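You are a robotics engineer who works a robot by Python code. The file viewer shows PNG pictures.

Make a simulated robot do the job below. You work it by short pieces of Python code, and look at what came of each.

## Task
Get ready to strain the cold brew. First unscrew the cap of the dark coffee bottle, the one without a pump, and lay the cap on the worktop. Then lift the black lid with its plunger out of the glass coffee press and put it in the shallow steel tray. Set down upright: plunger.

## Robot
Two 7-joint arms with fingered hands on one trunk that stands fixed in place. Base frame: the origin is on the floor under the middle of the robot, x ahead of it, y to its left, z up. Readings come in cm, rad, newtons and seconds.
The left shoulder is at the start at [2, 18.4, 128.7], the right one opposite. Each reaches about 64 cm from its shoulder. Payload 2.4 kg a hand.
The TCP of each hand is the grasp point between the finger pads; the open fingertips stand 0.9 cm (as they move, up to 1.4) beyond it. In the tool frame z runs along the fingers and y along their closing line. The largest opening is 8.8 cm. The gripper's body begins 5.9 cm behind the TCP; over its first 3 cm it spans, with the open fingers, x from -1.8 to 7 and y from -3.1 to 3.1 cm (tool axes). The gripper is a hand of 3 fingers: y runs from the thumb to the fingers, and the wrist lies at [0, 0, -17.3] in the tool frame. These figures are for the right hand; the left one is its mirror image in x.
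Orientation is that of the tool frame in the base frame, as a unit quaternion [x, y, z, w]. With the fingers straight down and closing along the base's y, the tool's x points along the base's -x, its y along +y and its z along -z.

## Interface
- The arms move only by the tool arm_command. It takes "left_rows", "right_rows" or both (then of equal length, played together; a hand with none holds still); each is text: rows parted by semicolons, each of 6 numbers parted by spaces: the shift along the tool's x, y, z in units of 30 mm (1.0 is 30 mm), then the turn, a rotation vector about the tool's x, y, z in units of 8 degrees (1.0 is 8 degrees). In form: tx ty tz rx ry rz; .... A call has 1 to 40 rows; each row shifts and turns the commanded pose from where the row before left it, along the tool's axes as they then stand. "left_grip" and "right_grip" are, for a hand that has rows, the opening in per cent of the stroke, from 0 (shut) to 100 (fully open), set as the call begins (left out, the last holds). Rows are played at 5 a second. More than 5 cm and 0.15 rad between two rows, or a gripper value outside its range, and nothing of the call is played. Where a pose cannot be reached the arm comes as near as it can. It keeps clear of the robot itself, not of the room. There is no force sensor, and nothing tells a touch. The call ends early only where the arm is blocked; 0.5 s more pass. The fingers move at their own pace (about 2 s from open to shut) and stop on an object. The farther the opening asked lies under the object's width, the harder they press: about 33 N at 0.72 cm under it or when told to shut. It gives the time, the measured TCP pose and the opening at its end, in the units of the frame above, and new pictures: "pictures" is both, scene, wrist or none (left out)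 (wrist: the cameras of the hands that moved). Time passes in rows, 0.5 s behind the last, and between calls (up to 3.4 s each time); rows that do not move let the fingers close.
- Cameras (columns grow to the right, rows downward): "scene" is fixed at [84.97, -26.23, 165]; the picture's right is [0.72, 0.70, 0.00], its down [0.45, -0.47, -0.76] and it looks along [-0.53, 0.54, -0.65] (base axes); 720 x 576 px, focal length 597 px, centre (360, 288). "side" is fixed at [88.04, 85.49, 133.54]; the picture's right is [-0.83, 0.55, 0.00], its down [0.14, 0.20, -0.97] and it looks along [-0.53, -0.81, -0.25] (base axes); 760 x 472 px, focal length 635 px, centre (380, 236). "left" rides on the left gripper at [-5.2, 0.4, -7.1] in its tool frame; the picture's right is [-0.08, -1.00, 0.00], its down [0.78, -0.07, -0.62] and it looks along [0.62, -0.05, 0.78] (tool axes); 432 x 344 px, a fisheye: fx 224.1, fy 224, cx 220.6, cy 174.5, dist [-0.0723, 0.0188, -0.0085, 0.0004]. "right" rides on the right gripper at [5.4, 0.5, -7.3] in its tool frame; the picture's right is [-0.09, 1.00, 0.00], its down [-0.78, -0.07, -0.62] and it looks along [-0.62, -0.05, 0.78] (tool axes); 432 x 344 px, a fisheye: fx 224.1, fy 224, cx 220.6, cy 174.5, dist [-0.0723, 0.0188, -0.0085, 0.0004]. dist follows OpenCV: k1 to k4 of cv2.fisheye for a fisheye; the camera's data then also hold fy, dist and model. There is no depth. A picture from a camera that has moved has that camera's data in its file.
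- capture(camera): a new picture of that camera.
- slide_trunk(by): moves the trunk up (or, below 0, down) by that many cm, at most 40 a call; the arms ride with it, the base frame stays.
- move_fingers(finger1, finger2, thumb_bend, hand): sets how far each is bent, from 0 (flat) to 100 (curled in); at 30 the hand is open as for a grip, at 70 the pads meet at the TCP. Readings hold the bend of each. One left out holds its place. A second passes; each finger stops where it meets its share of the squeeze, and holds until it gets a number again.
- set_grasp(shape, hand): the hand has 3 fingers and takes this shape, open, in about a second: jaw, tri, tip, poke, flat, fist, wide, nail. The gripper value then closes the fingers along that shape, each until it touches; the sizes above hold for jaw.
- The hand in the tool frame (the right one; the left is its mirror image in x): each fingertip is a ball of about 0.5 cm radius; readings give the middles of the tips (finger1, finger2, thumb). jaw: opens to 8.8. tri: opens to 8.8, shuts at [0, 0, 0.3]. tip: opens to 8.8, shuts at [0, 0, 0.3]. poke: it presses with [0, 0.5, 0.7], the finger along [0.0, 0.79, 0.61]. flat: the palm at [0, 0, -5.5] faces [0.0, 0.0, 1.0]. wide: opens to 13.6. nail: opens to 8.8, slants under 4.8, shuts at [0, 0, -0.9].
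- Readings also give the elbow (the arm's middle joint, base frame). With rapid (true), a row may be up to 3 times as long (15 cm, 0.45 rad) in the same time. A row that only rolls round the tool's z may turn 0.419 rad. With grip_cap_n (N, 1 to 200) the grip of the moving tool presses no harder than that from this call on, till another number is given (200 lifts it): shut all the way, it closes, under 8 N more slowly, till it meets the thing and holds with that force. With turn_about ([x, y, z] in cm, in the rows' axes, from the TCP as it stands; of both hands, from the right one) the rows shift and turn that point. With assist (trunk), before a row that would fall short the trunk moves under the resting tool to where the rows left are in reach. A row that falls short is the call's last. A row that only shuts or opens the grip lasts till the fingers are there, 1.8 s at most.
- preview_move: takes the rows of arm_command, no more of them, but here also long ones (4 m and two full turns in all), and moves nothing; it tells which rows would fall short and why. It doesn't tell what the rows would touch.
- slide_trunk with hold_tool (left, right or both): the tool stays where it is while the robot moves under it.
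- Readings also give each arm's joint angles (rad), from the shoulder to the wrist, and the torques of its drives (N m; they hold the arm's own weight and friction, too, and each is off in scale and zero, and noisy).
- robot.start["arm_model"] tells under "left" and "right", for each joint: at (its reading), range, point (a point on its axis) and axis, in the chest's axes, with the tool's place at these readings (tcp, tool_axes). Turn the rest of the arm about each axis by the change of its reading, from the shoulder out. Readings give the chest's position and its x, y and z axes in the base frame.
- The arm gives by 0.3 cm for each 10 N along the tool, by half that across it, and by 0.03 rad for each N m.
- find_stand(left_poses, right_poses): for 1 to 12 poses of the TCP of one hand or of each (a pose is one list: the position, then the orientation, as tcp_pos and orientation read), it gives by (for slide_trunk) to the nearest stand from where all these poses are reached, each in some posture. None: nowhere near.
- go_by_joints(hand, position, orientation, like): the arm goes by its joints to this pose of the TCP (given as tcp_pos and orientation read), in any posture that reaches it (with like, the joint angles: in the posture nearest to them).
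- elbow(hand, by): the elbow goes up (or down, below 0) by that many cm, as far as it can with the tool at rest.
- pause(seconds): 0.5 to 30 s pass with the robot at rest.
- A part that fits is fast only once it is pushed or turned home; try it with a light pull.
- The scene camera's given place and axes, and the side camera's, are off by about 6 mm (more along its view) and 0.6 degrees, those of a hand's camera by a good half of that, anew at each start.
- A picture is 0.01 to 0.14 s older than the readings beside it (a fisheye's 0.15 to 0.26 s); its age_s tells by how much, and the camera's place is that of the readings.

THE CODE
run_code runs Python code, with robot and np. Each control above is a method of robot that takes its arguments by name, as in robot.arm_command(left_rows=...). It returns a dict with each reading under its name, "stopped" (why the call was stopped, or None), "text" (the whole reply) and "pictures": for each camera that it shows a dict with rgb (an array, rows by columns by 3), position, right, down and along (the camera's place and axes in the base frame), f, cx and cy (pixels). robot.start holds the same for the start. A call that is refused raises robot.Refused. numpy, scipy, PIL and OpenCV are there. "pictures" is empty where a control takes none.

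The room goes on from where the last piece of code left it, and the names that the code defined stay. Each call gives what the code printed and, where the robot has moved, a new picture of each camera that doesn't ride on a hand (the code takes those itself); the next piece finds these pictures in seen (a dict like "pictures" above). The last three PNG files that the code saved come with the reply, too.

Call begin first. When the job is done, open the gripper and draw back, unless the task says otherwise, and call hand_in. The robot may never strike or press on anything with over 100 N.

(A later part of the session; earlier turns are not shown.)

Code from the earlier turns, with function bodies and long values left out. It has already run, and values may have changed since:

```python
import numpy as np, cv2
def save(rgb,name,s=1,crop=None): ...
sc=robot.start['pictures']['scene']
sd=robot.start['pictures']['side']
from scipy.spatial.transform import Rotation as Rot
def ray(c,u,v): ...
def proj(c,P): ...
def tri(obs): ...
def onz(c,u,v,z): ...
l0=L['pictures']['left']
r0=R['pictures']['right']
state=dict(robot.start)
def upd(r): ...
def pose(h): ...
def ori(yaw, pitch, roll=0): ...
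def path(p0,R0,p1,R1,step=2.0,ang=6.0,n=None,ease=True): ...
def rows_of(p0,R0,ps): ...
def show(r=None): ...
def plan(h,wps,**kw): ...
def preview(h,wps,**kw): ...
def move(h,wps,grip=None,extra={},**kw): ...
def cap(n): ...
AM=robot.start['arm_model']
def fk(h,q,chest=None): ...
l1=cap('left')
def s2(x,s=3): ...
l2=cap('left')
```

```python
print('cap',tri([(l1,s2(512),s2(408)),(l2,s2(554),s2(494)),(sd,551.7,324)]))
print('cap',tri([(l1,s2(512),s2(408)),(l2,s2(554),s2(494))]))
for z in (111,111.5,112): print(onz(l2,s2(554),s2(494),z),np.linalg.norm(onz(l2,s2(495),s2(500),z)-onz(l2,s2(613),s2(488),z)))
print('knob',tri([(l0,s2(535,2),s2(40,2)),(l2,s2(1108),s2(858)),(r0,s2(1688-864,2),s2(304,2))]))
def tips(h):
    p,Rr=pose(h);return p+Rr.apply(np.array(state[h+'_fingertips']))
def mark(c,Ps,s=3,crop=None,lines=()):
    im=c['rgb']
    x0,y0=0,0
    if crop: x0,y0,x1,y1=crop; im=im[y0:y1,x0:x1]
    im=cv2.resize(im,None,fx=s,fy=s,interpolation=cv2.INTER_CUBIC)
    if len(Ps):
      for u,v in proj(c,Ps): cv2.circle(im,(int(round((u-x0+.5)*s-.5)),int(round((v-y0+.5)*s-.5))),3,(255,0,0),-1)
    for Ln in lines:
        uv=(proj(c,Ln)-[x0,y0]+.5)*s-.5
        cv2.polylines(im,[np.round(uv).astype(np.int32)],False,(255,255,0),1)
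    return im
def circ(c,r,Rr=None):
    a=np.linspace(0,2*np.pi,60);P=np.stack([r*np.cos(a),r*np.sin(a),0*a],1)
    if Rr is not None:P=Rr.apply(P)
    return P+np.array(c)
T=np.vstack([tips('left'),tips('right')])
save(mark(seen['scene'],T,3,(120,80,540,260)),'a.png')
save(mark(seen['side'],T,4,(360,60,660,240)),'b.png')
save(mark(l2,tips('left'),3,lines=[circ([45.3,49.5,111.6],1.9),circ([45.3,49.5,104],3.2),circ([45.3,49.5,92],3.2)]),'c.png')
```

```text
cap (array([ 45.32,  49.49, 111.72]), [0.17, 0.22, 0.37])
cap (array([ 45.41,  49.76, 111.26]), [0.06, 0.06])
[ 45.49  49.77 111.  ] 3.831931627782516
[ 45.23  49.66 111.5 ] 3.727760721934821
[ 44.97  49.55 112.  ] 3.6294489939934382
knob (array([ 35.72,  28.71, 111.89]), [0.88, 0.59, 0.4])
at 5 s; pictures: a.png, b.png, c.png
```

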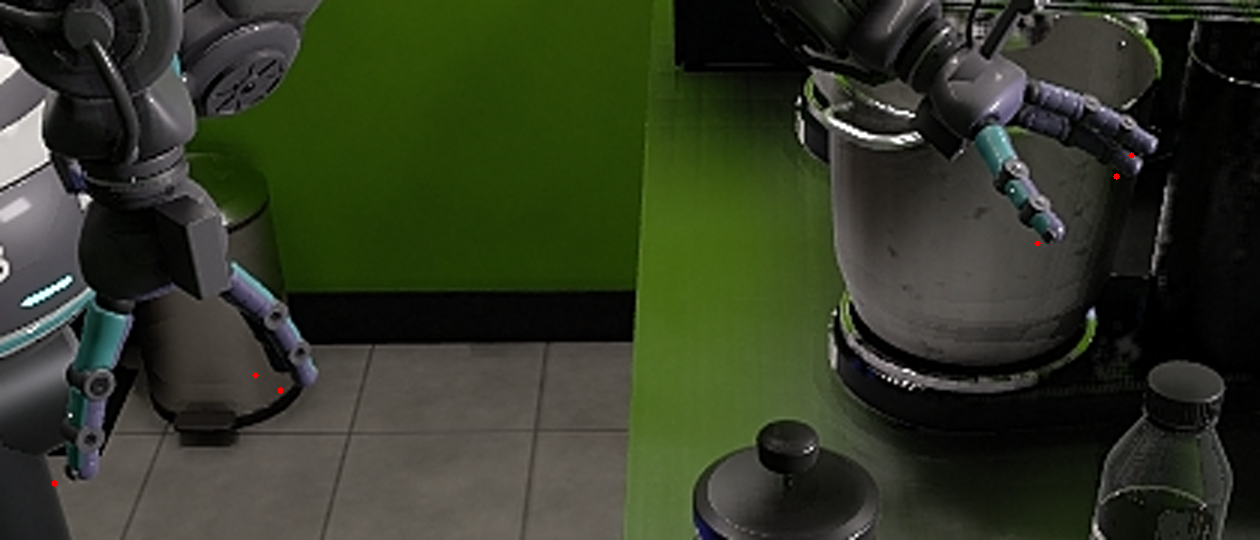

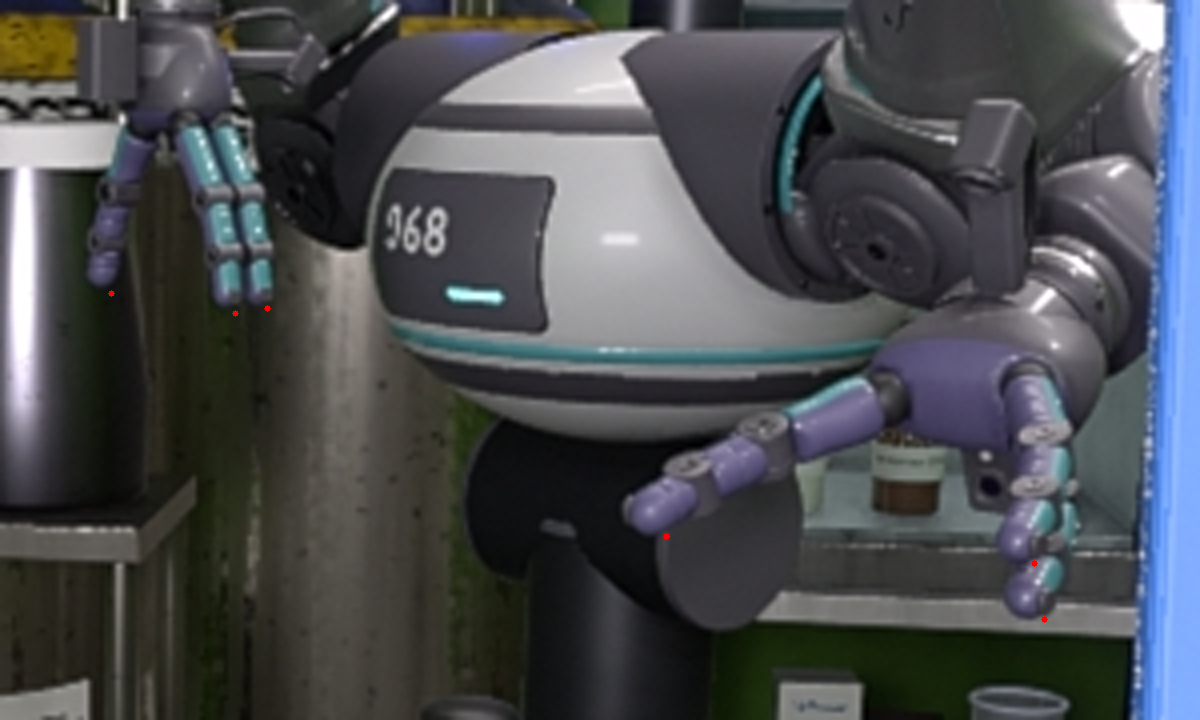

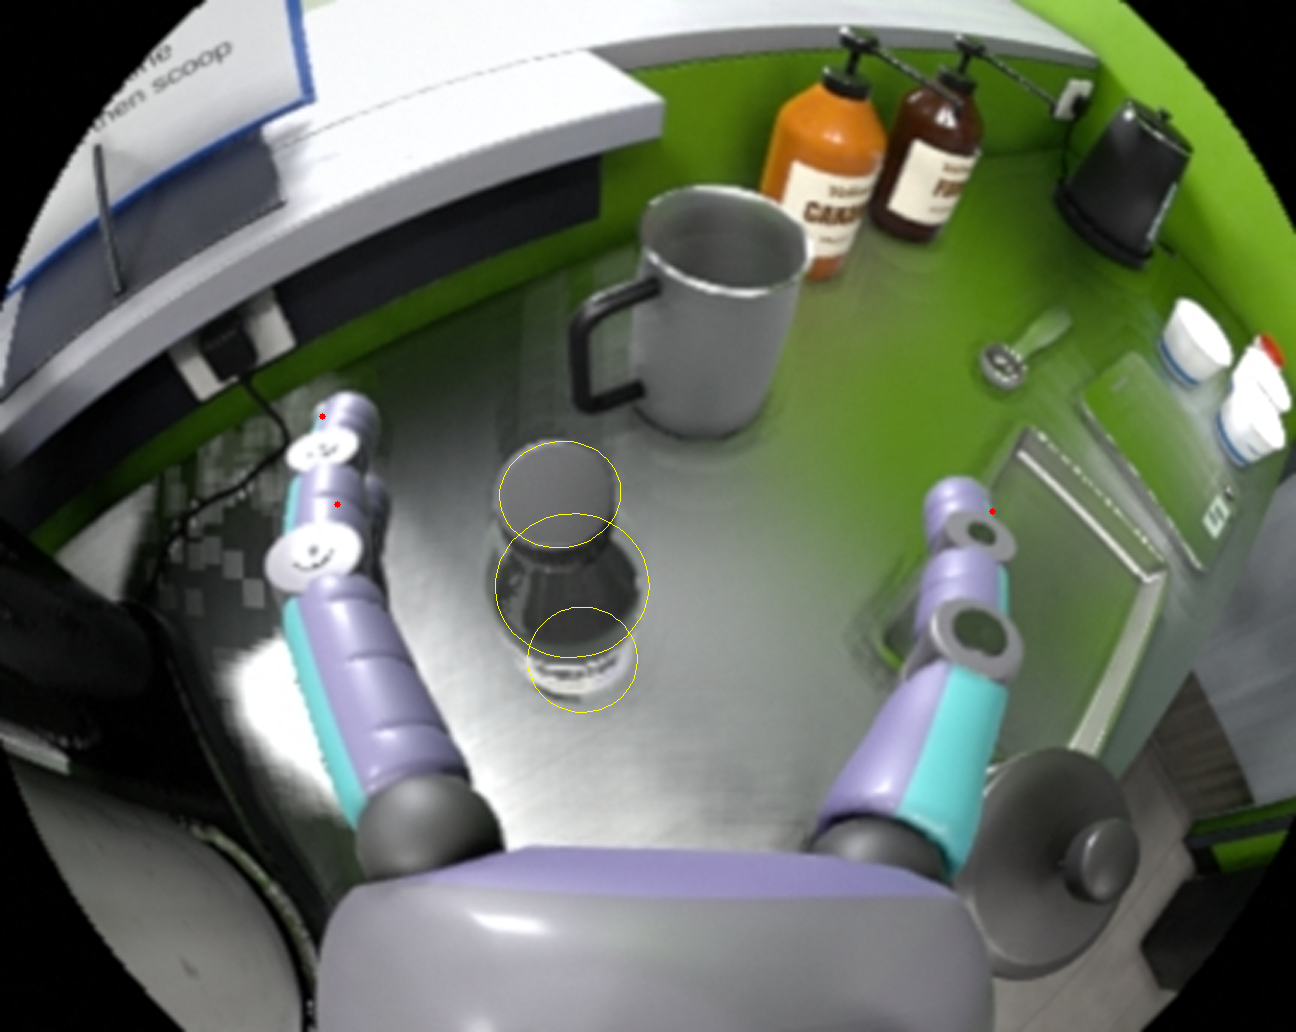

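```python
from scipy.optimize import least_squares
sc2,sd2=seen['scene'],seen['side']
def U(x,y,s=3,o=(0,0)): return (s2(x,s)+o[0],s2(y,s)+o[1])
TL=tips('left');TR=tips('right')
print(TL,TR)
known=[] # (camname, cam, uv, P, sigma px)
o=(120,80)
known+=[('scene',sc,U(1051,231,3,o),TL[2],1),('scene',sc,U(1147,145,3,o),TL[0],1),('scene',sc,U(1131,163,3,o),TL[1],1.5),('scene',sc,U(82,468,3,o),TR[2],1.2),('scene',sc,U(305,375,3,o),TR[1],1.2)]
o=(360,60)
known+=[('side',sd,U(648,514,4,o),TL[2],1),('side',sd,U(1024,540,4,o),TL[0],1),('side',sd,U(1030,596,4,o),TL[1],1),('side',sd,U(102,271,4,o),TR[2],1),('side',sd,U(228,293,4,o),TR[1],1),('side',sd,U(260,291,4,o),TR[0],1)]
known+=[('left',l2,U(348,418),TL[0],3),('left',l2,U(957,507),TL[2],3)]
feat={
'cap':[('left',l1,U(512,408)),('left',l2,U(554,494)),('scene',sc,U(586,112,3,(320,170))),('side',sd,U(515,372,3,(380,200)))],
'shelf':[('left',l1,U(654,72)),('left',l2,U(664,100)),('scene',sc,U(1104,815,3,(320,0))),('side',sd,U(578,817,2))],
'mug':[('left',l1,U(700,195)),('left',l2,U(725,240)),('scene',sc,U(906,400,3,(320,170)))],
'spoon':[('left',l1,U(968,316)),('left',l2,U(1002,365)),('scene',sc,U(752,1036,3,(320,170))),('side',sd,U(258,893,2))],
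'penb':[('left',l1,U(187,232)),('left',l2,U(120,295)),('scene',sc,U(922,457,3,(320,0)))],
'pent':[('left',l1,U(162,108)),('left',l2,U(98,147)),('scene',sc,U(1117,356,3,(320,0)))],
'knobc':[('left',l0,U(535,40,2)),('left',l2,U(1100,860)),('scene',sc,U(187,177,3,(320,170))),('side',sd,U(292,127,3,(380,200))),('right',r0,U(1686-864,304,2))],
'trayB':[('left',l1,U(981,375)),('left',l2,U(1028,427)),('scene',sc,U(604,945,3,(320,170))),('side',sd,U(374,850,2))],
'trayC':[('left',l1,U(1101,527)),('left',l2,U(1168,572)),('scene',sc,U(188,1034,3,(320,170))),('side',sd,U(442,703,2))],
'trayA':[('left',l1,U(793,540)),('scene',sc,U(408,534,3,(320,170)))],
'trayD':[('scene',sc,U(70,605,3,(320,170))),('side',sd,U(793,703,2))],
}
names=['scene','side','left','right']
def adj(c,x):
    M=np.stack([c['right'],c['down'],c['along']],1)
    d=dict(c);d['position']=c['position']+M@x[:3];M2=M@Rot.from_rotvec(x[3:6]).as_matrix()
    d['right'],d['down'],d['along']=M2.T;return d
def BA():
    global CAL,PTS
    keys=list(feat)
    X0=np.concatenate([np.zeros(24)]+[tri([(c,*uv) for _,c,uv in feat[k]])[0] for k in keys])
    sig=np.array([.4,.4,.8,.007,.007,.007]*2+[.22,.22,.45,.004,.004,.004]*2)
    def res(X):
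        cal={n:X[6*i:6*i+6] for i,n in enumerate(names)}
        r=[X[:24]/sig]
        for n,c,uv,P,s in known: r.append((proj(adj(c,cal[n]),P)[0]-uv)/s)
        for j,k in enumerate(keys):
            for n,c,uv in feat[k]: r.append((proj(adj(c,cal[n]),X[24+3*j:27+3*j])[0]-uv)/1.2)
        return np.concatenate(r)
    s=least_squares(res,X0,loss='soft_l1')
    CAL={n:s.x[6*i:6*i+6] for i,n in enumerate(names)};PTS={k:s.x[24+3*j:27+3*j] for j,k in enumerate(keys)}
    for n in names:print(n,CAL[n].round(3))
    for k in keys:print(k,PTS[k].round(2),[np.round(proj(adj(c,CAL[n]),PTS[k])[0]-uv,1).tolist() for n,c,uv in feat[k]])
    print([np.round(proj(adj(c,CAL[n]),P)[0]-uv,1).tolist() for n,c,uv,P,s in known])
BA()
```

```text
[[ 39.80452647  50.77150955 122.74964596]
 [ 39.13245703  50.70045472 121.39813796]
 [ 41.12076614  41.00543167 121.99450616]] [[ 26.7606616    5.71       124.20840066]
 [ 28.3608384    5.79       124.12160084]
 [ 27.52080008  -4.09       124.1399208 ]]
scene [-0.182  0.21  -0.795 -0.006 -0.007 -0.002]
side [ 0.027  0.211 -0.38  -0.007  0.003 -0.003]
left [ 6.900e-02  2.600e-02 -1.267e+00 -9.000e-03  1.400e-02 -1.000e-03]
right [ 0.044 -0.109 -0.384  0.001  0.001 -0.001]
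cap [ 45.35  49.51 111.16] [[0.2, 0.8], [0.2, -0.7], [-0.0, -0.2], [0.3, 0.2]]
shelf [ 72.52  51.42 112.03] [[0.7, 1.3], [-0.3, 0.0], [0.6, -0.1], [0.1, -0.1]]
mug [ 67.09  46.02 105.99] [[-0.2, 0.6], [-0.0, -1.1], [-0.2, 0.2]]
spoon [77.16 19.34 93.38] [[2.0, 0.9], [1.1, -0.6], [-0.2, -1.0], [-0.4, 0.9]]
penb [ 50.79  77.11 112.48] [[0.3, 0.1], [-0.6, -0.3], [-0.1, 0.3]]
pent [ 57.55  83.74 118.95] [[0.0, -0.6], [-0.6, -0.0], [-0.1, 0.4]]
knobc [ 35.43  28.26 112.57] [[-1.0, 0.3], [1.7, -0.2], [0.1, 0.4], [-0.2, 0.3], [0.5, -0.5]]
trayB [70.42 18.35 93.48] [[-0.5, 0.8], [-1.3, -0.8], [-0.1, 0.4], [0.0, -0.5]]
trayC [60.34  2.28 93.87] [[1.4, 1.9], [0.5, -1.5], [0.6, 0.4], [1.0, 0.3]]
trayA [49.23 31.86 93.97] [[0.4, 1.5], [1.0, -0.0]]
trayD [39.04 15.78 93.62] [[-0.5, -2.1], [-1.1, 0.9]]
[[0.5, 0.1], [-0.2, -0.3], [0.0, 0.4], [-0.5, -0.1], [-0.8, 0.6], [1.7, -0.1], [-1.3, 0.1], [-0.2, -0.2], [0.5, 0.2], [0.0, -0.3], [-0.1, -0.9], [-0.5, 0.7], [-3.6, -0.3]]
at 5 s; pictures: none, as the robot has not moved
```

```python
def C(n,c): return adj(c,CAL[n])
def capc(n): return C(n,cap(n))
B=np.array([45.35,49.52]);Pp=np.array([35.43,28.26])
ZT=91.0
ls=[circ([*B,111.2],1.95),circ([*B,109.3],1.95),circ([*B,104],3.3),circ([*B,ZT],3.3),circ([*Pp,ZT],4.6),circ([*Pp,108.8],4.7),circ([*Pp,112.57],1.45)]
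save(mark(C('scene',sc),[],5,(330,185,550,365),ls),'a.png')
save(mark(C('side',sd),[],5,(410,220,610,450),ls),'b.png')
save(mark(C('left',l2),[],4,(130,110,400,344),ls),'c.png')
```

```text
at 5 s; pictures: a.png, b.png, c.png
```

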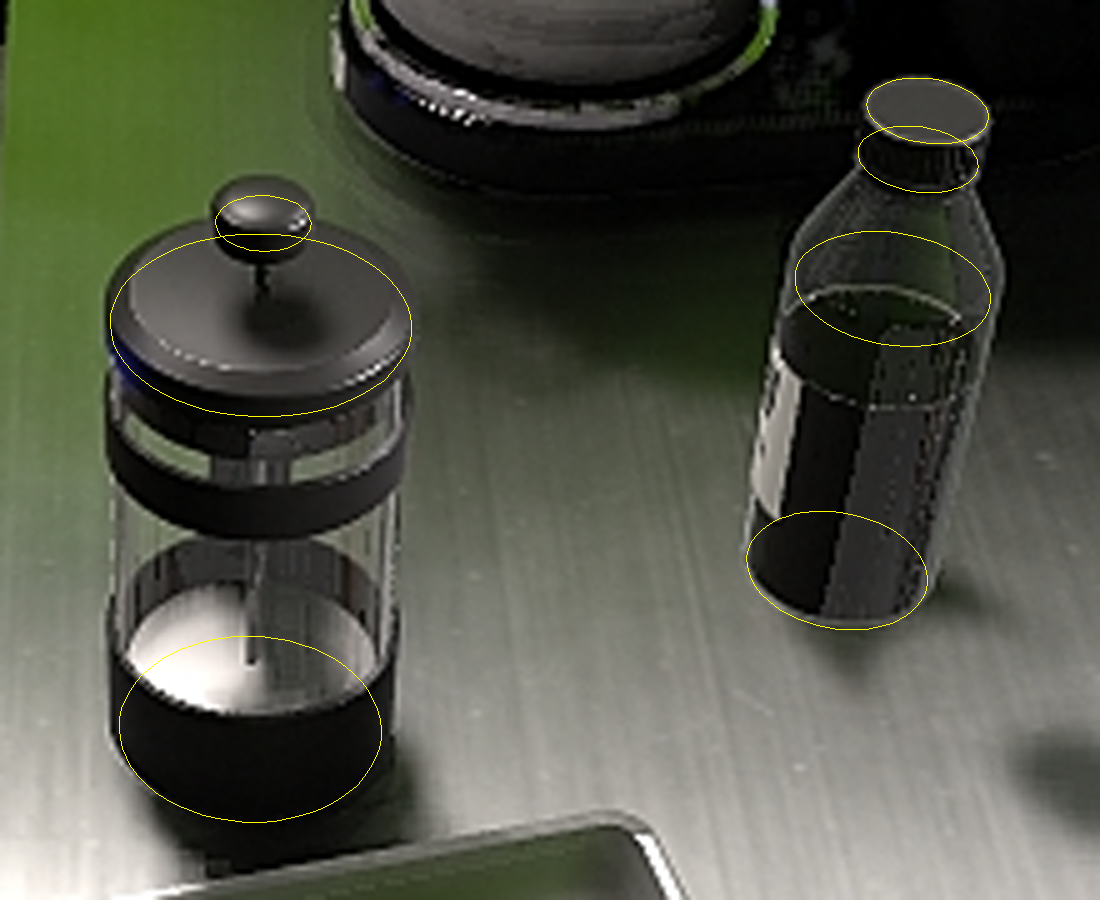

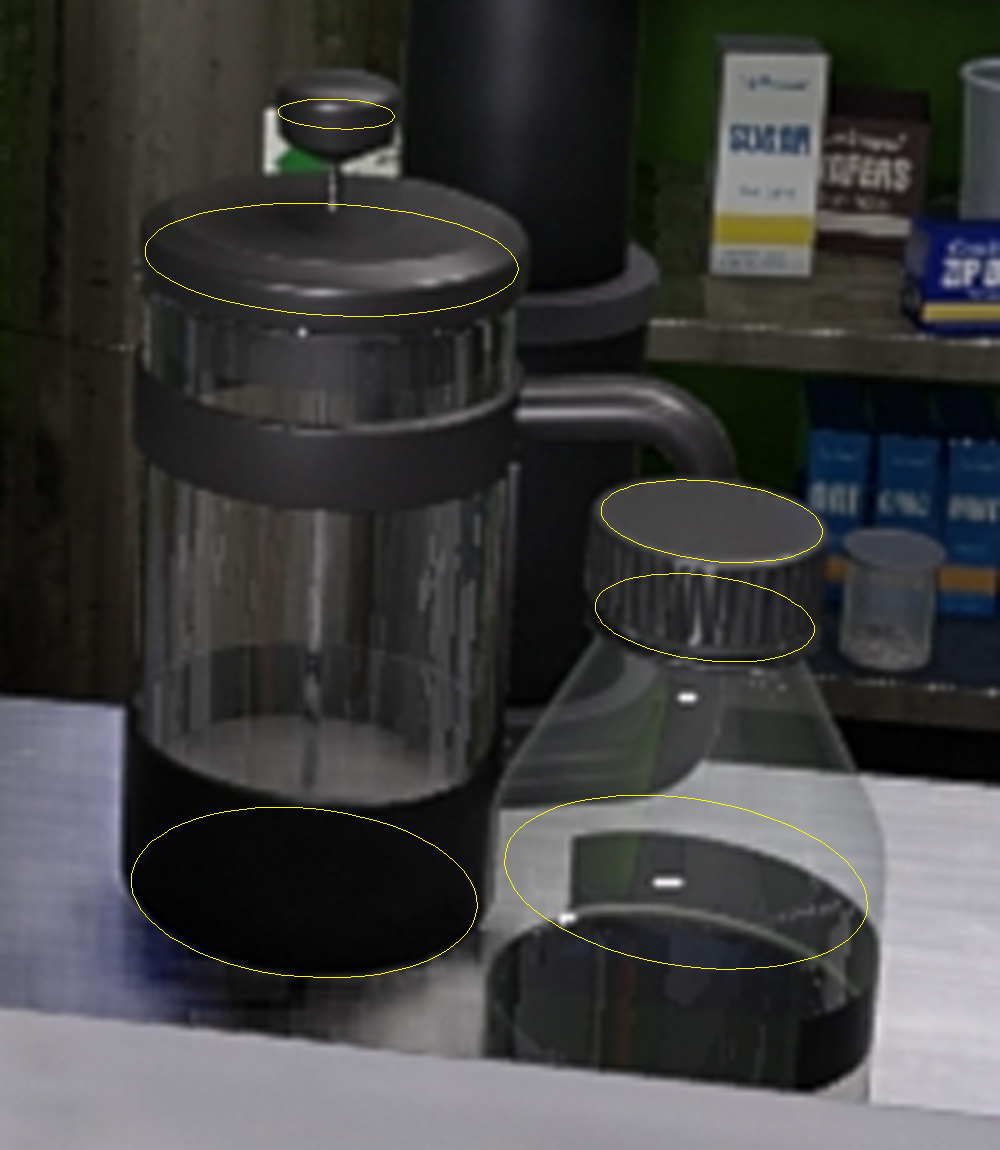

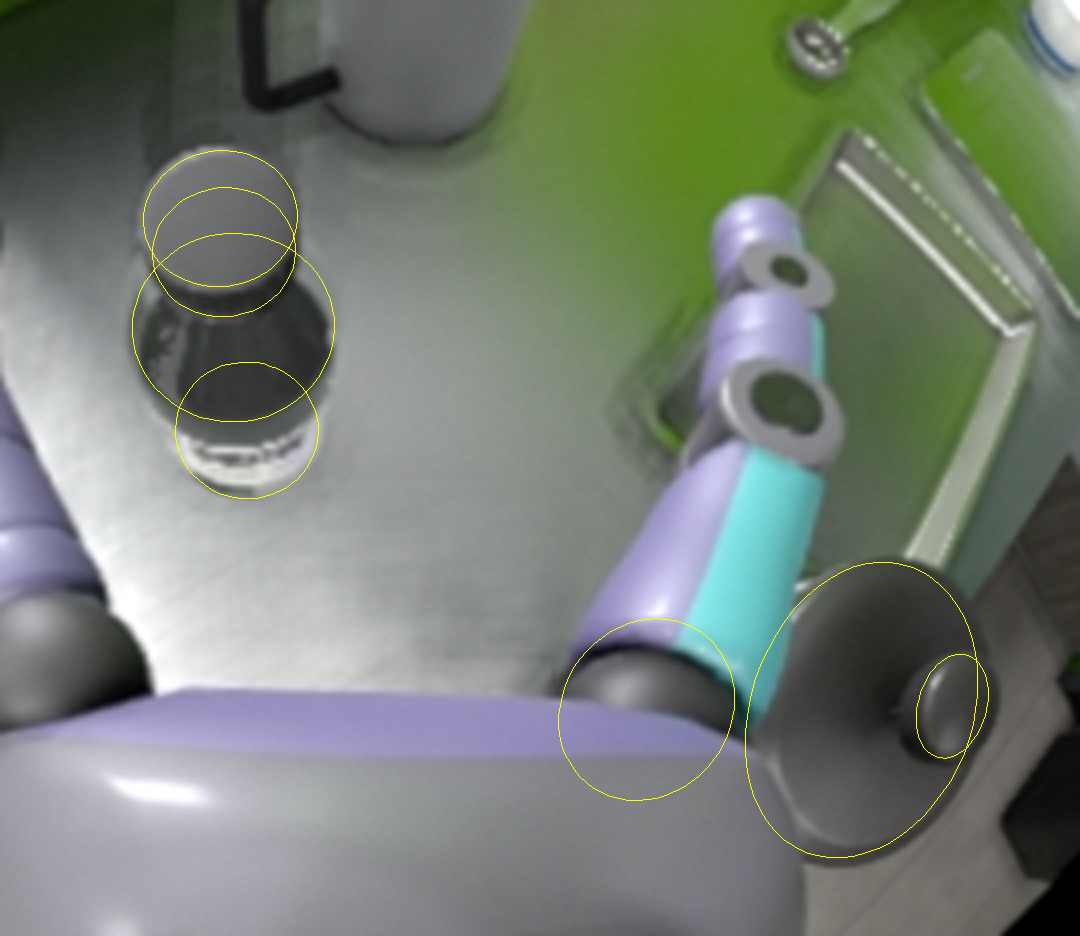

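```python
cs,cd,c1,c0,c2=C('scene',sc),C('side',sd),C('left',l1),C('left',l0),C('left',l2)
print('handle attach A',tri([(cs,*U(322,378,3,(320,0))),(c1,*U(178,850)),(c0,*U(132,265,2))]))
print('handle attach B',tri([(cs,*U(245,345,3,(320,0))),(c1,*U(168,943)),(c0,*U(140,325,2))]))
print('handle mid',tri([(cs,*U(245,370,3,(320,0))),(c1,*U(222,925)),(c0,*U(164,300,2))]))
for z in (113,115): print('bowl rim',z,[onz(cs,u,v,z) for u,v in [(396,100),(452,124),(506,100)]],[onz(c1,*U(u,v),z) for u,v in [(70,590),(140,720),(168,850)]])
print('press handle',tri([(cd,554,308),(c0,207,55),(c1,227,278)]))
print('edge',[onz(cs,u,v,91.3) for u,v in [(334,110),(322,350),(310,570)]])
r=upd(robot.slide_trunk(by=-11,hold_tool='left'));show()
preview('left',[([42,48.5,116],ori(10,80)),([42.4,49.0,108],ori(10,90)),([42.4,49.0,100.5],ori(10,90)),([45.8,49.6,100.5],ori(10,90))])
```

```text
handle attach A (array([ 19.22,  57.61, 113.73]), [0.38, 0.12, 0.41])
handle attach B (array([ 13.54,  57.37, 114.37]), [0.18, 0.3, 0.43])
handle mid (array([ 16.77,  53.8 , 114.74]), [0.22, 0.69, 0.49])
bowl rim 113 [array([  6.2 ,  63.82, 113.  ]), array([ 21.52,  63.12, 113.  ]), array([ 22.68,  79.84, 113.  ])] [array([ 27.59,  70.68, 113.  ]), array([ 24.05,  62.14, 113.  ]), array([ 18.51,  58.63, 113.  ])]
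bowl rim 115 [array([  9.22,  60.35, 115.  ]), array([ 23.96,  59.68, 115.  ]), array([ 25.07,  75.77, 115.  ])] [array([ 28.07,  68.43, 115.  ]), array([ 24.8 ,  60.52, 115.  ]), array([ 19.68,  57.28, 115.  ])]
press handle (array([ 28.61,  35.22, 104.6 ]), [0.23, 0.08, 0.15])
edge [array([-34.78,  83.87,  91.3 ]), array([31.99, 17.72, 91.3 ]), array([57.97, -8.19, 91.3 ])]
left [39.85, 45.79, 122.13] [-0.072, 0.84, 0.048, 0.535] w 8.83 el [13.2, 26.1, 137.65] q [2.702, 0.229, -0.902, 1.628, 1.682, -0.754, -0.276]
right [27.55, 0.81, 113.58] [0.0, 1.0, 0.0, 0.001] w 8.81 el [15.6, -16.56, 137.77] q [2.613, 0.009, 0.899, 1.686, -0.452, -1.154, -0.553]
chest [0.0, 0.06, 117.82] t 7.0 stopped None
21 every row is in reach
left fingertips at the last pose, as now bent (base frame): [[45.4, 54.4, 101.3], [45.4, 54.4, 99.7], [47.1, 44.7, 100.5]]
at 7 s; pictures: scene, side
```

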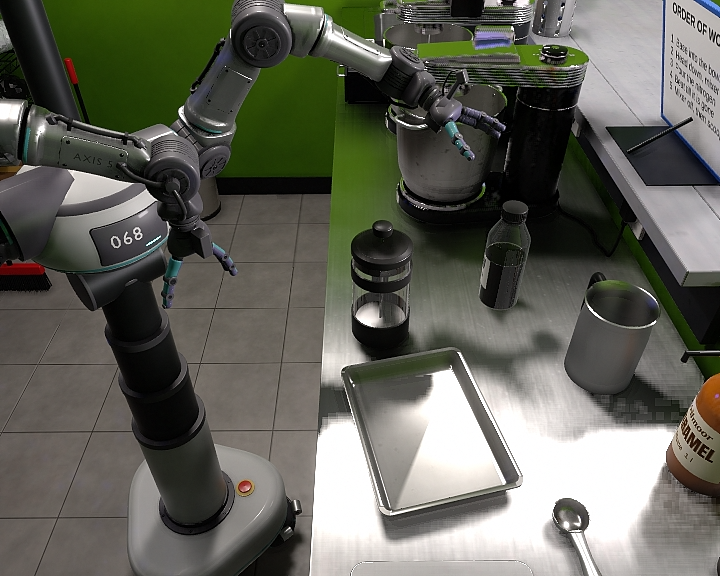

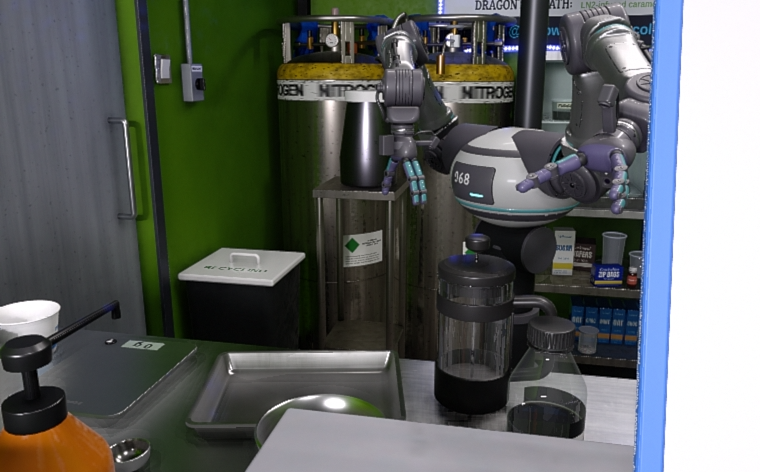

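```python
r=upd(robot.set_grasp(shape='wide',hand='left'))
YAW=6
d=np.array([np.cos(np.radians(YAW)),np.sin(np.radians(YAW))])
pre=B-2.5*d
r=move('left',[([*pre,116],ori(YAW,85))],grip=85);show()
print(fk('left',state['left_joint angles'])[2].round(1))
r=move('left',[([*pre,109],ori(YAW,90))]);show()
print(fk('left',state['left_joint angles'])[2].round(1), state['left_fingertips'])
l3=capc('left')
ls=[circ([*B,111.2],2.12),circ([*B,109.3],2.12),circ([*B,104],3.6),circ([*B,91.3],3.6)]
save(mark(l3,tips('left'),2.5,None,ls),'a.png')
```

```text
err [ 0.31  0.05 -0.07] [-0.54 -0.08  0.19]
left [43.17, 49.31, 115.93] [-0.043, 0.736, 0.033, 0.675] w 11.53 el [14.96, 33.73, 131.09] q [2.485, 0.627, -0.67, 1.475, 2.135, -0.977, -0.901]
right [27.54, 0.82, 113.58] [-0.001, 1.0, 0.0, 0.001] w 8.81 el [15.81, -16.4, 137.72] q [2.613, 0.009, 0.899, 1.686, -0.452, -1.154, -0.553]
chest [-0.01, 0.06, 117.82] t 9.7 stopped None
[[  2.   12.4 117.8]
 [  2.   18.5 117.8]
 [  5.5  22.7 122.4]
 [ 14.8  33.8 131.2]
 [ 19.1  39.2 128.1]
 [ 25.8  47.5 117.5]
 [ 31.3  48.1 117.1]]
err [-0.24 -0.01 -0.11] [ 0.49  0.03 -0.16]
left [42.62, 49.25, 108.89] [-0.033, 0.706, 0.039, 0.706] w 11.53 el [16.44, 35.86, 125.62] q [2.229, 0.777, -0.496, 1.421, 2.253, -1.161, -1.124]
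right [27.55, 0.83, 113.58] [-0.001, 1.0, 0.0, 0.001] w 8.81 el [15.81, -16.4, 137.72] q [2.615, 0.009, 0.901, 1.684, -0.452, -1.155, -0.553]
chest [-0.11, -0.04, 117.69] t 11.2 stopped None
[[  1.9  12.3 117.7]
 [  1.9  18.4 117.7]
 [  5.9  23.4 120.8]
 [ 16.1  36.  125.8]
 [ 19.9  40.8 121.4]
 [ 25.3  47.4 109.1]
 [ 30.7  48.  109.1]] [[-0.82, 6.32, -0.48], [0.8, 6.24, -0.5], [0.04, -6.29, -0.56]]
at 11 s; pictures: scene, side, a.png
```

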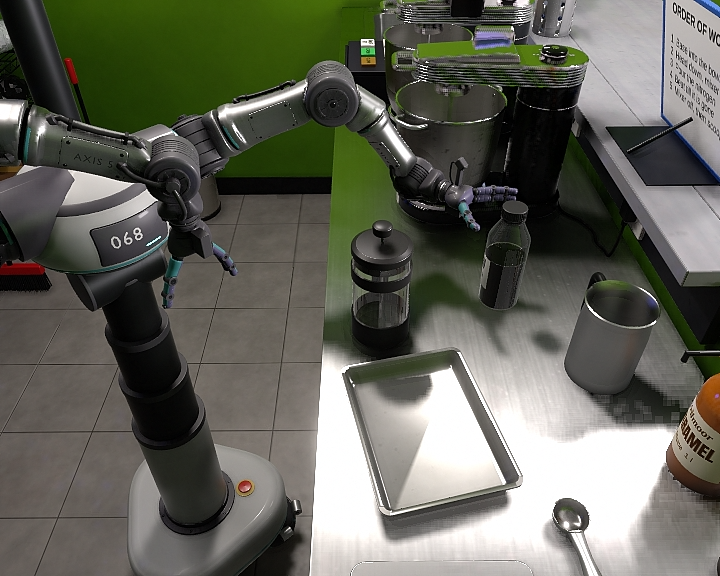

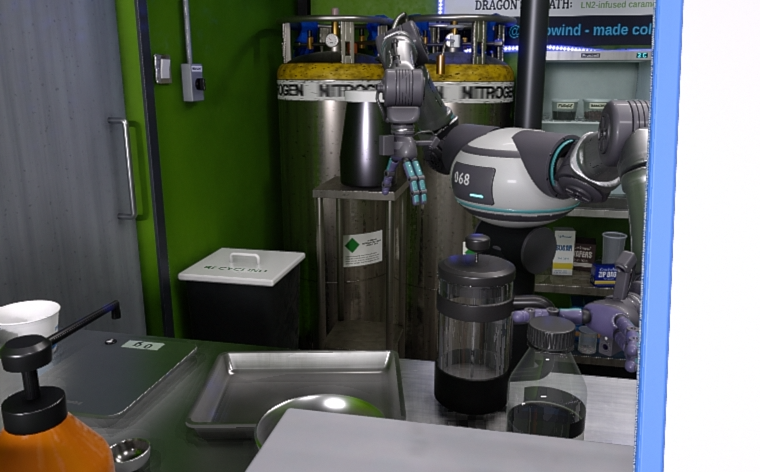

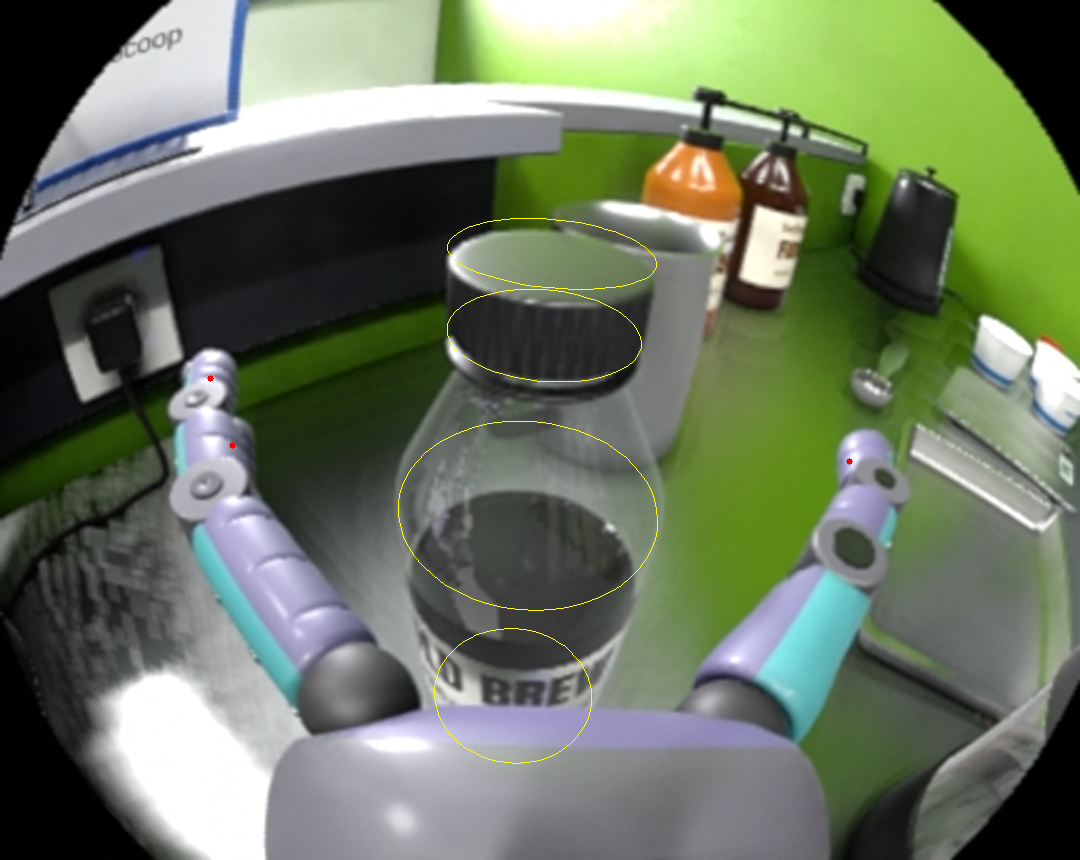

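```python
CMD={h:pose(h) for h in('left','right')}
CMD['left']=(np.array([*pre,109])+0.5*(pose('left')[0]-np.array([*pre,109])),ori(YAW,90)*Rot.from_rotvec(0.5*(ori(YAW,90).inv()*pose('left')[1]).as_rotvec()))
def plan(h,wps,**kw):
    p,Rr=CMD[h];ps=[];p0,R0=p,Rr
    for q,Q in wps:
        Q=Rr if Q is None else Q
        ps+=path(p,Rr,q,Q,**kw);p,Rr=ps[-1]
    plan.last=ps
    return rows_of(p0,R0,ps)
def sync(h,g=1.0):
    p,Rr=CMD[h];pm,Rm=pose(h)
    CMD[h]=(p+g*(pm-p),Rr*Rot.from_rotvec(g*(Rr.inv()*Rm).as_rotvec()))
def move(h,wps,grip=None,extra={},g=0.3,**kw):
    rows=plan(h,wps,**kw);ps=plan.last
    for i in range(0,len(rows),40):
        a={h+'_rows':';'.join(rows[i:i+40])};a.update(extra)
        if grip is not None:a[h+'_grip']=grip
        r=upd(robot.arm_command(**a))
        if r['stopped']: print('STOPPED',r['stopped']);sync(h);return r
    CMD[h]=ps[-1]
    p,Rr=pose(h);e=p-CMD[h][0]
    print(h,'err',e.round(2),np.degrees((Rr*CMD[h][1].inv()).as_rotvec()).round(2),'w',state[h+'_gripper_width'])
    if np.linalg.norm(e)>0.8: print(r['text'])
    sync(h,g)
    return r
def grip(h,val,capn=None,n=1):
    a={h+'_rows':';'.join(['0 0 0 0 0 0']*n),h+'_grip':val}
    if capn is not None:a['grip_cap_n']=capn
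    r=upd(robot.arm_command(**a));print(h,'w',state[h+'_gripper_width'],state[h+'_bend'],state[h+'_fingertips'],state[h+'_tcp_pos'],r['stopped']);return r
r=move('left',[([*pre,100.5],ori(YAW,90))],step=1.5);show()
print(fk('left',state['left_joint angles'])[2].round(1))
G=B+0.4*d
r=move('left',[([*G,100.5],ori(YAW,90))],step=1.0);show()
l4=capc('left')
ls=[circ([*B,111.0],2.12),circ([*B,109.2],2.12),circ([*B,104],3.6),circ([*B,100.5],3.6),circ([*B,91.3],3.6)]
save(mark(l4,tips('left'),2.5,None,ls),'a.png')
```

```text
left err [-0.11 -0.01  0.02] [ 0.24  0.09 -0.25] w 11.53
left [42.75, 49.25, 100.52] [-0.034, 0.707, 0.037, 0.706] w 11.53 el [17.36, 36.77, 118.66] q [1.78, 0.857, -0.197, 1.182, 2.307, -1.227, -1.168]
right [27.55, 0.83, 113.57] [-0.001, 1.0, 0.0, 0.0] w 8.81 el [15.81, -16.4, 137.72] q [2.615, 0.009, 0.901, 1.684, -0.452, -1.155, -0.553]
chest [-0.11, -0.04, 117.69] t 13.1 stopped None
[[  1.9  12.3 117.7]
 [  1.9  18.4 117.7]
 [  6.5  23.8 118.7]
 [ 17.3  36.8 118.4]
 [ 20.9  41.4 113.6]
 [ 25.4  47.5 100.6]
 [ 30.9  48.  100.6]]
left err [-0.08 -0.08  0.08] [-0.07 -0.17 -0.4 ] w 11.53
left [45.67, 49.48, 100.58] [-0.035, 0.705, 0.034, 0.707] w 11.53 el [18.43, 36.07, 116.44] q [1.656, 0.81, -0.113, 0.979, 2.332, -1.127, -1.077]
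right [27.55, 0.82, 113.57] [-0.001, 1.0, 0.0, 0.0] w 8.81 el [15.81, -16.4, 137.72] q [2.615, 0.009, 0.901, 1.684, -0.452, -1.155, -0.553]
chest [-0.11, -0.04, 117.69] t 14.6 stopped None
at 15 s; pictures: scene, side, a.png
```

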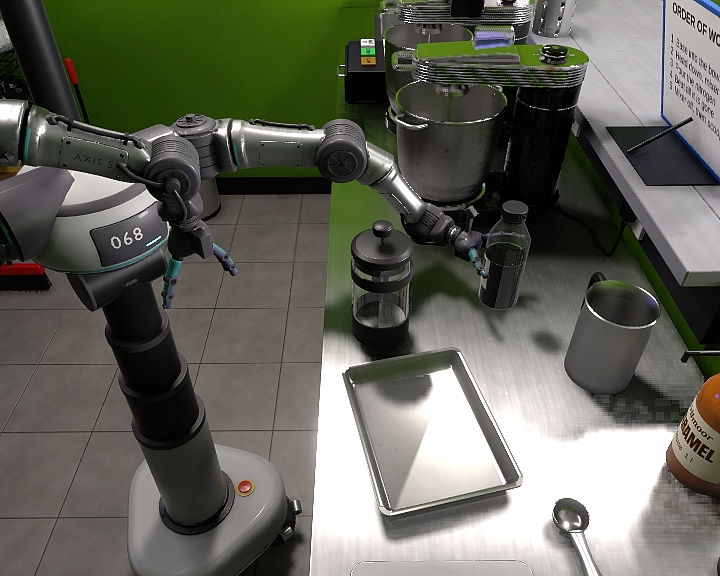

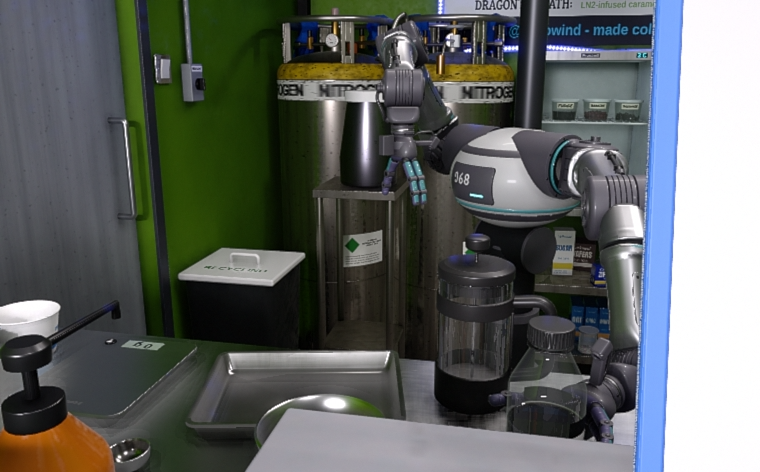

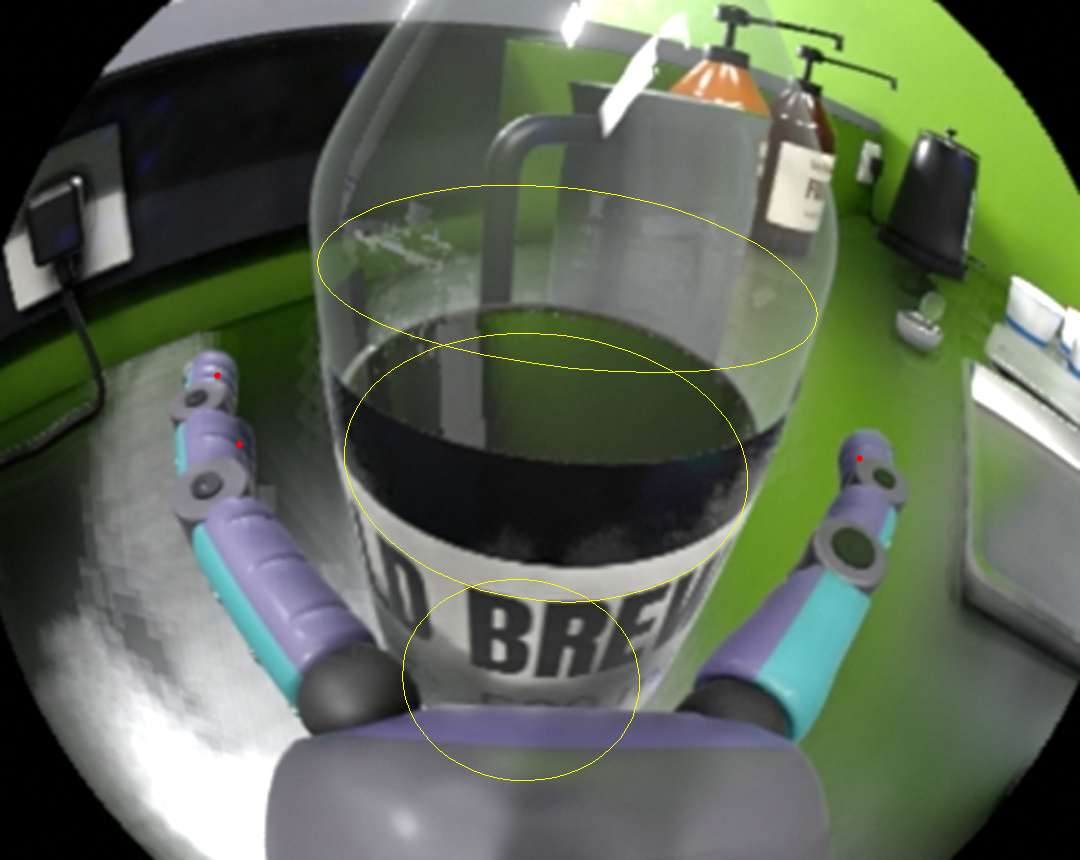

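```python
r=upd(robot.set_grasp(shape='jaw',hand='left'));print(state['left_gripper_width'],state['left_fingertips'])
a=capc('left')
grip('left',0,n=3)
r=upd(robot.pause(seconds=0.5));print(state['left_gripper_width'],state['left_fingertips'],state['left_bend'],state['left_joint torques'])
l5=capc('left')
save(np.hstack([mark(a,[],2,None,ls),mark(l5,tips('left'),2,None,ls)]),'a.png')
GRASP=(CMD['left'][0].copy(),CMD['left'][1]);print(GRASP[0],pose('left')[0])
save(mark(capc('side'),[],5,(480,290,640,460),ls),'b.png')
```

```text
8.74 [[-0.75, 4.96, 0.22], [0.78, 5.01, 0.32], [-0.06, -5.02, 0.24]]
left w 6.13 [41.0, 41.0, 45.0] [[-0.75, 3.73, 0.48], [0.89, 3.7, 0.37], [0.0, -3.63, 0.32]] [45.68, 49.45, 100.59] None
6.07 [[-0.75, 3.73, 0.48], [0.89, 3.7, 0.37], [0.0, -3.63, 0.32]] [41.0, 41.0, 44.0] [5.3, -0.2, -0.46, -2.01, 0.22, -0.21, 0.0]
[ 45.72446613  49.53726797 100.524     ] [ 45.69  49.45 100.59]
at 18 s; pictures: scene, side, a.png, b.png
```

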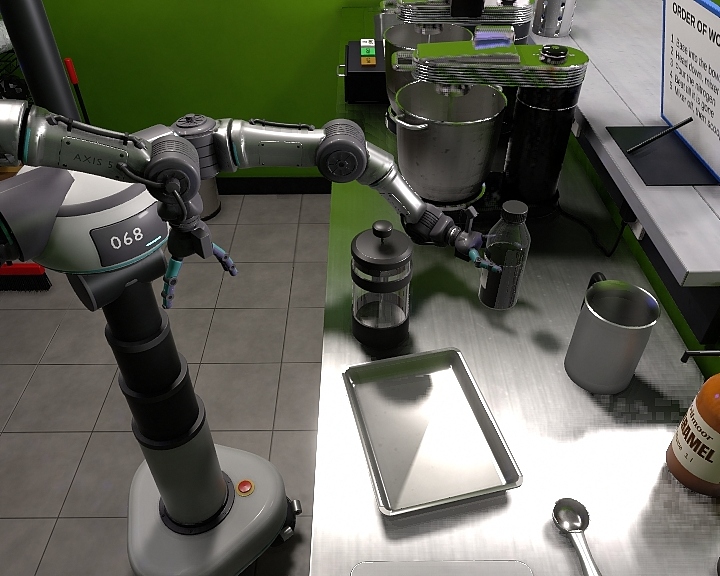

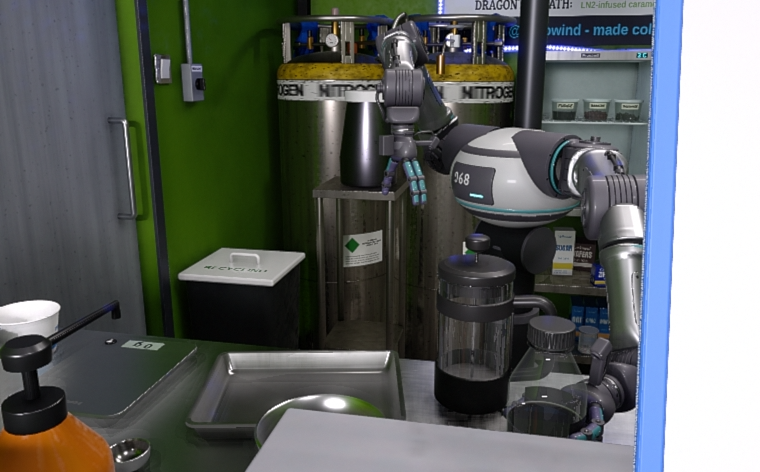

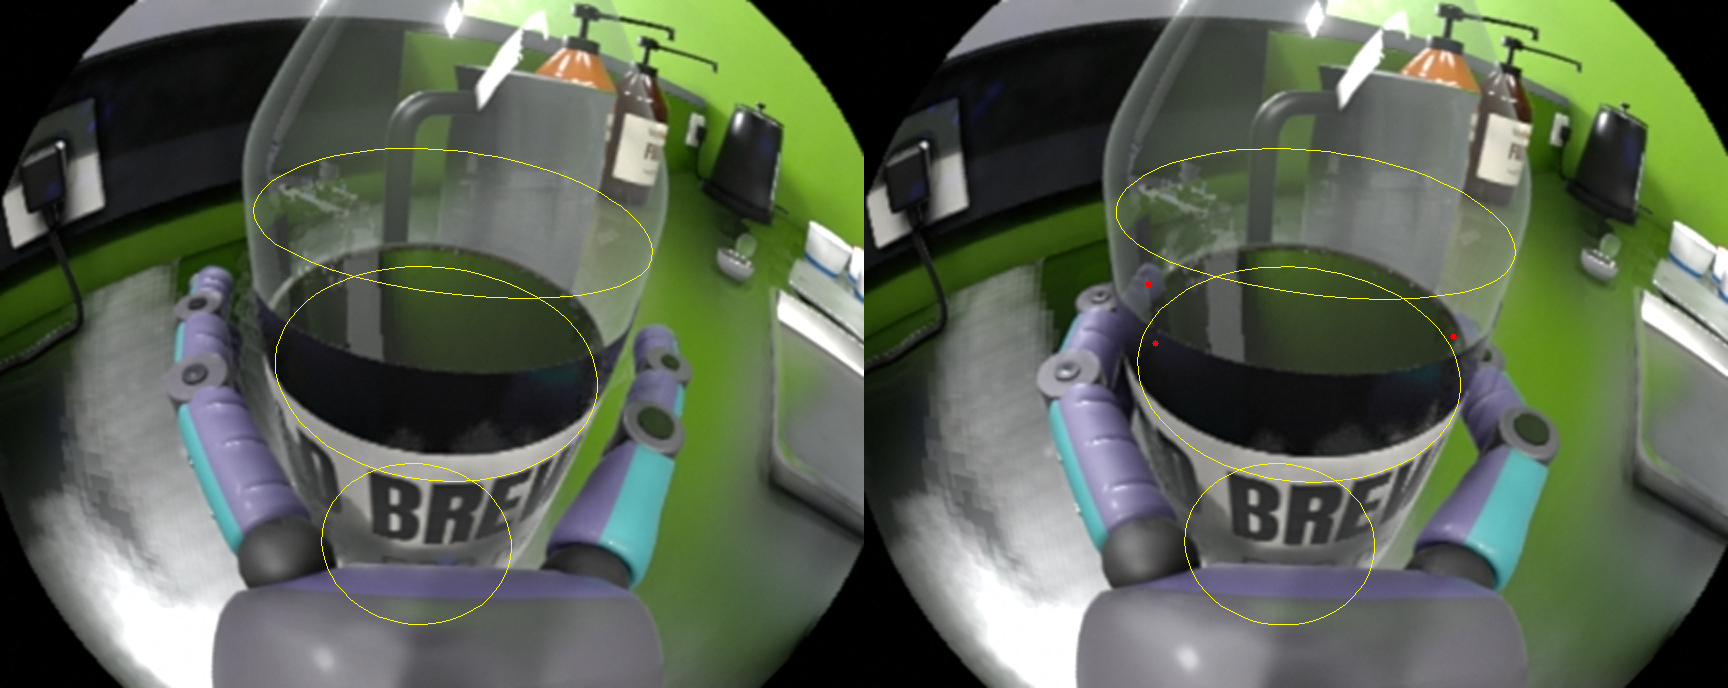

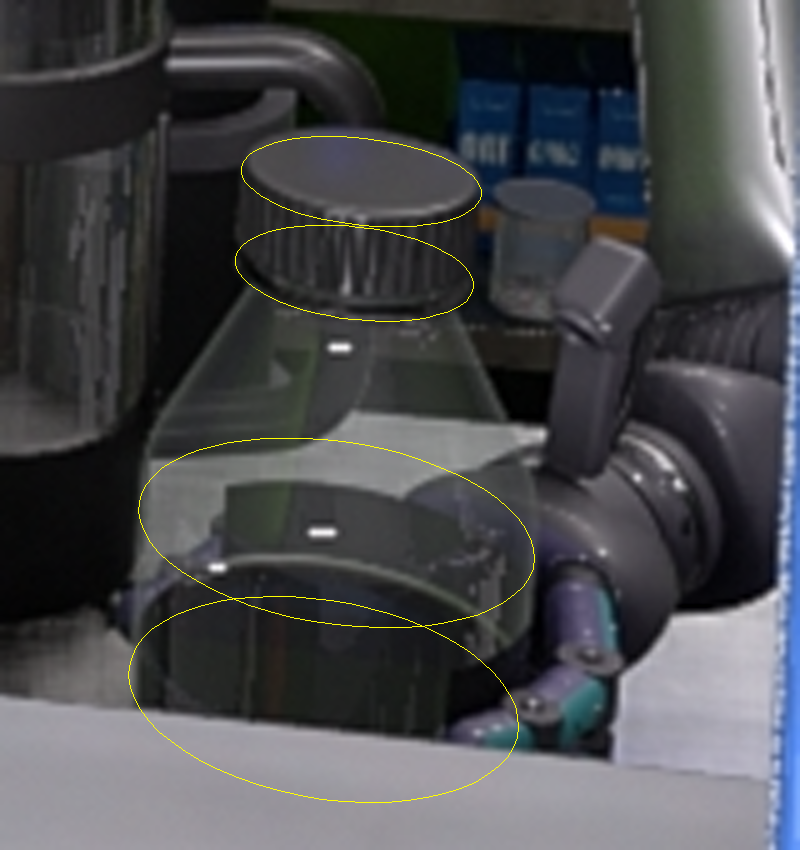

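```python
r=move('left',[(GRASP[0]+[0,0,3],GRASP[1])],step=0.8,g=0)
print(state['left_joint torques'])
def bottle_lines(capz=0):
    p,Rr=pose('left');out=[]
    Rrel=Rr*GRASP[1].inv()
    for z,rad in [(111.15+capz,2.12),(109.4+capz,2.12),(104,3.6),(91.3,3.55)]:
        out.append(p+Rrel.apply(circ([*B,z],rad)-np.array([45.69,49.47,100.57])))
    return out
l6=capc('left')
save(np.hstack([mark(l5,[],2),mark(l6,[],2)]),'a.png')
save(np.hstack([mark(capc('side'),[],4,(480,260,640,460),bottle_lines()),mark(capc('scene'),[],5,(440,160,560,320),bottle_lines())]),'b.png')
```

```text
left err [-0.05  0.19  0.19] [-0.05 -0.2  -0.13] w 6.16
[7.15, -1.77, 0.2, -2.93, 0.35, -0.88, -0.04]
at 19 s; pictures: scene, side, a.png, b.png
```

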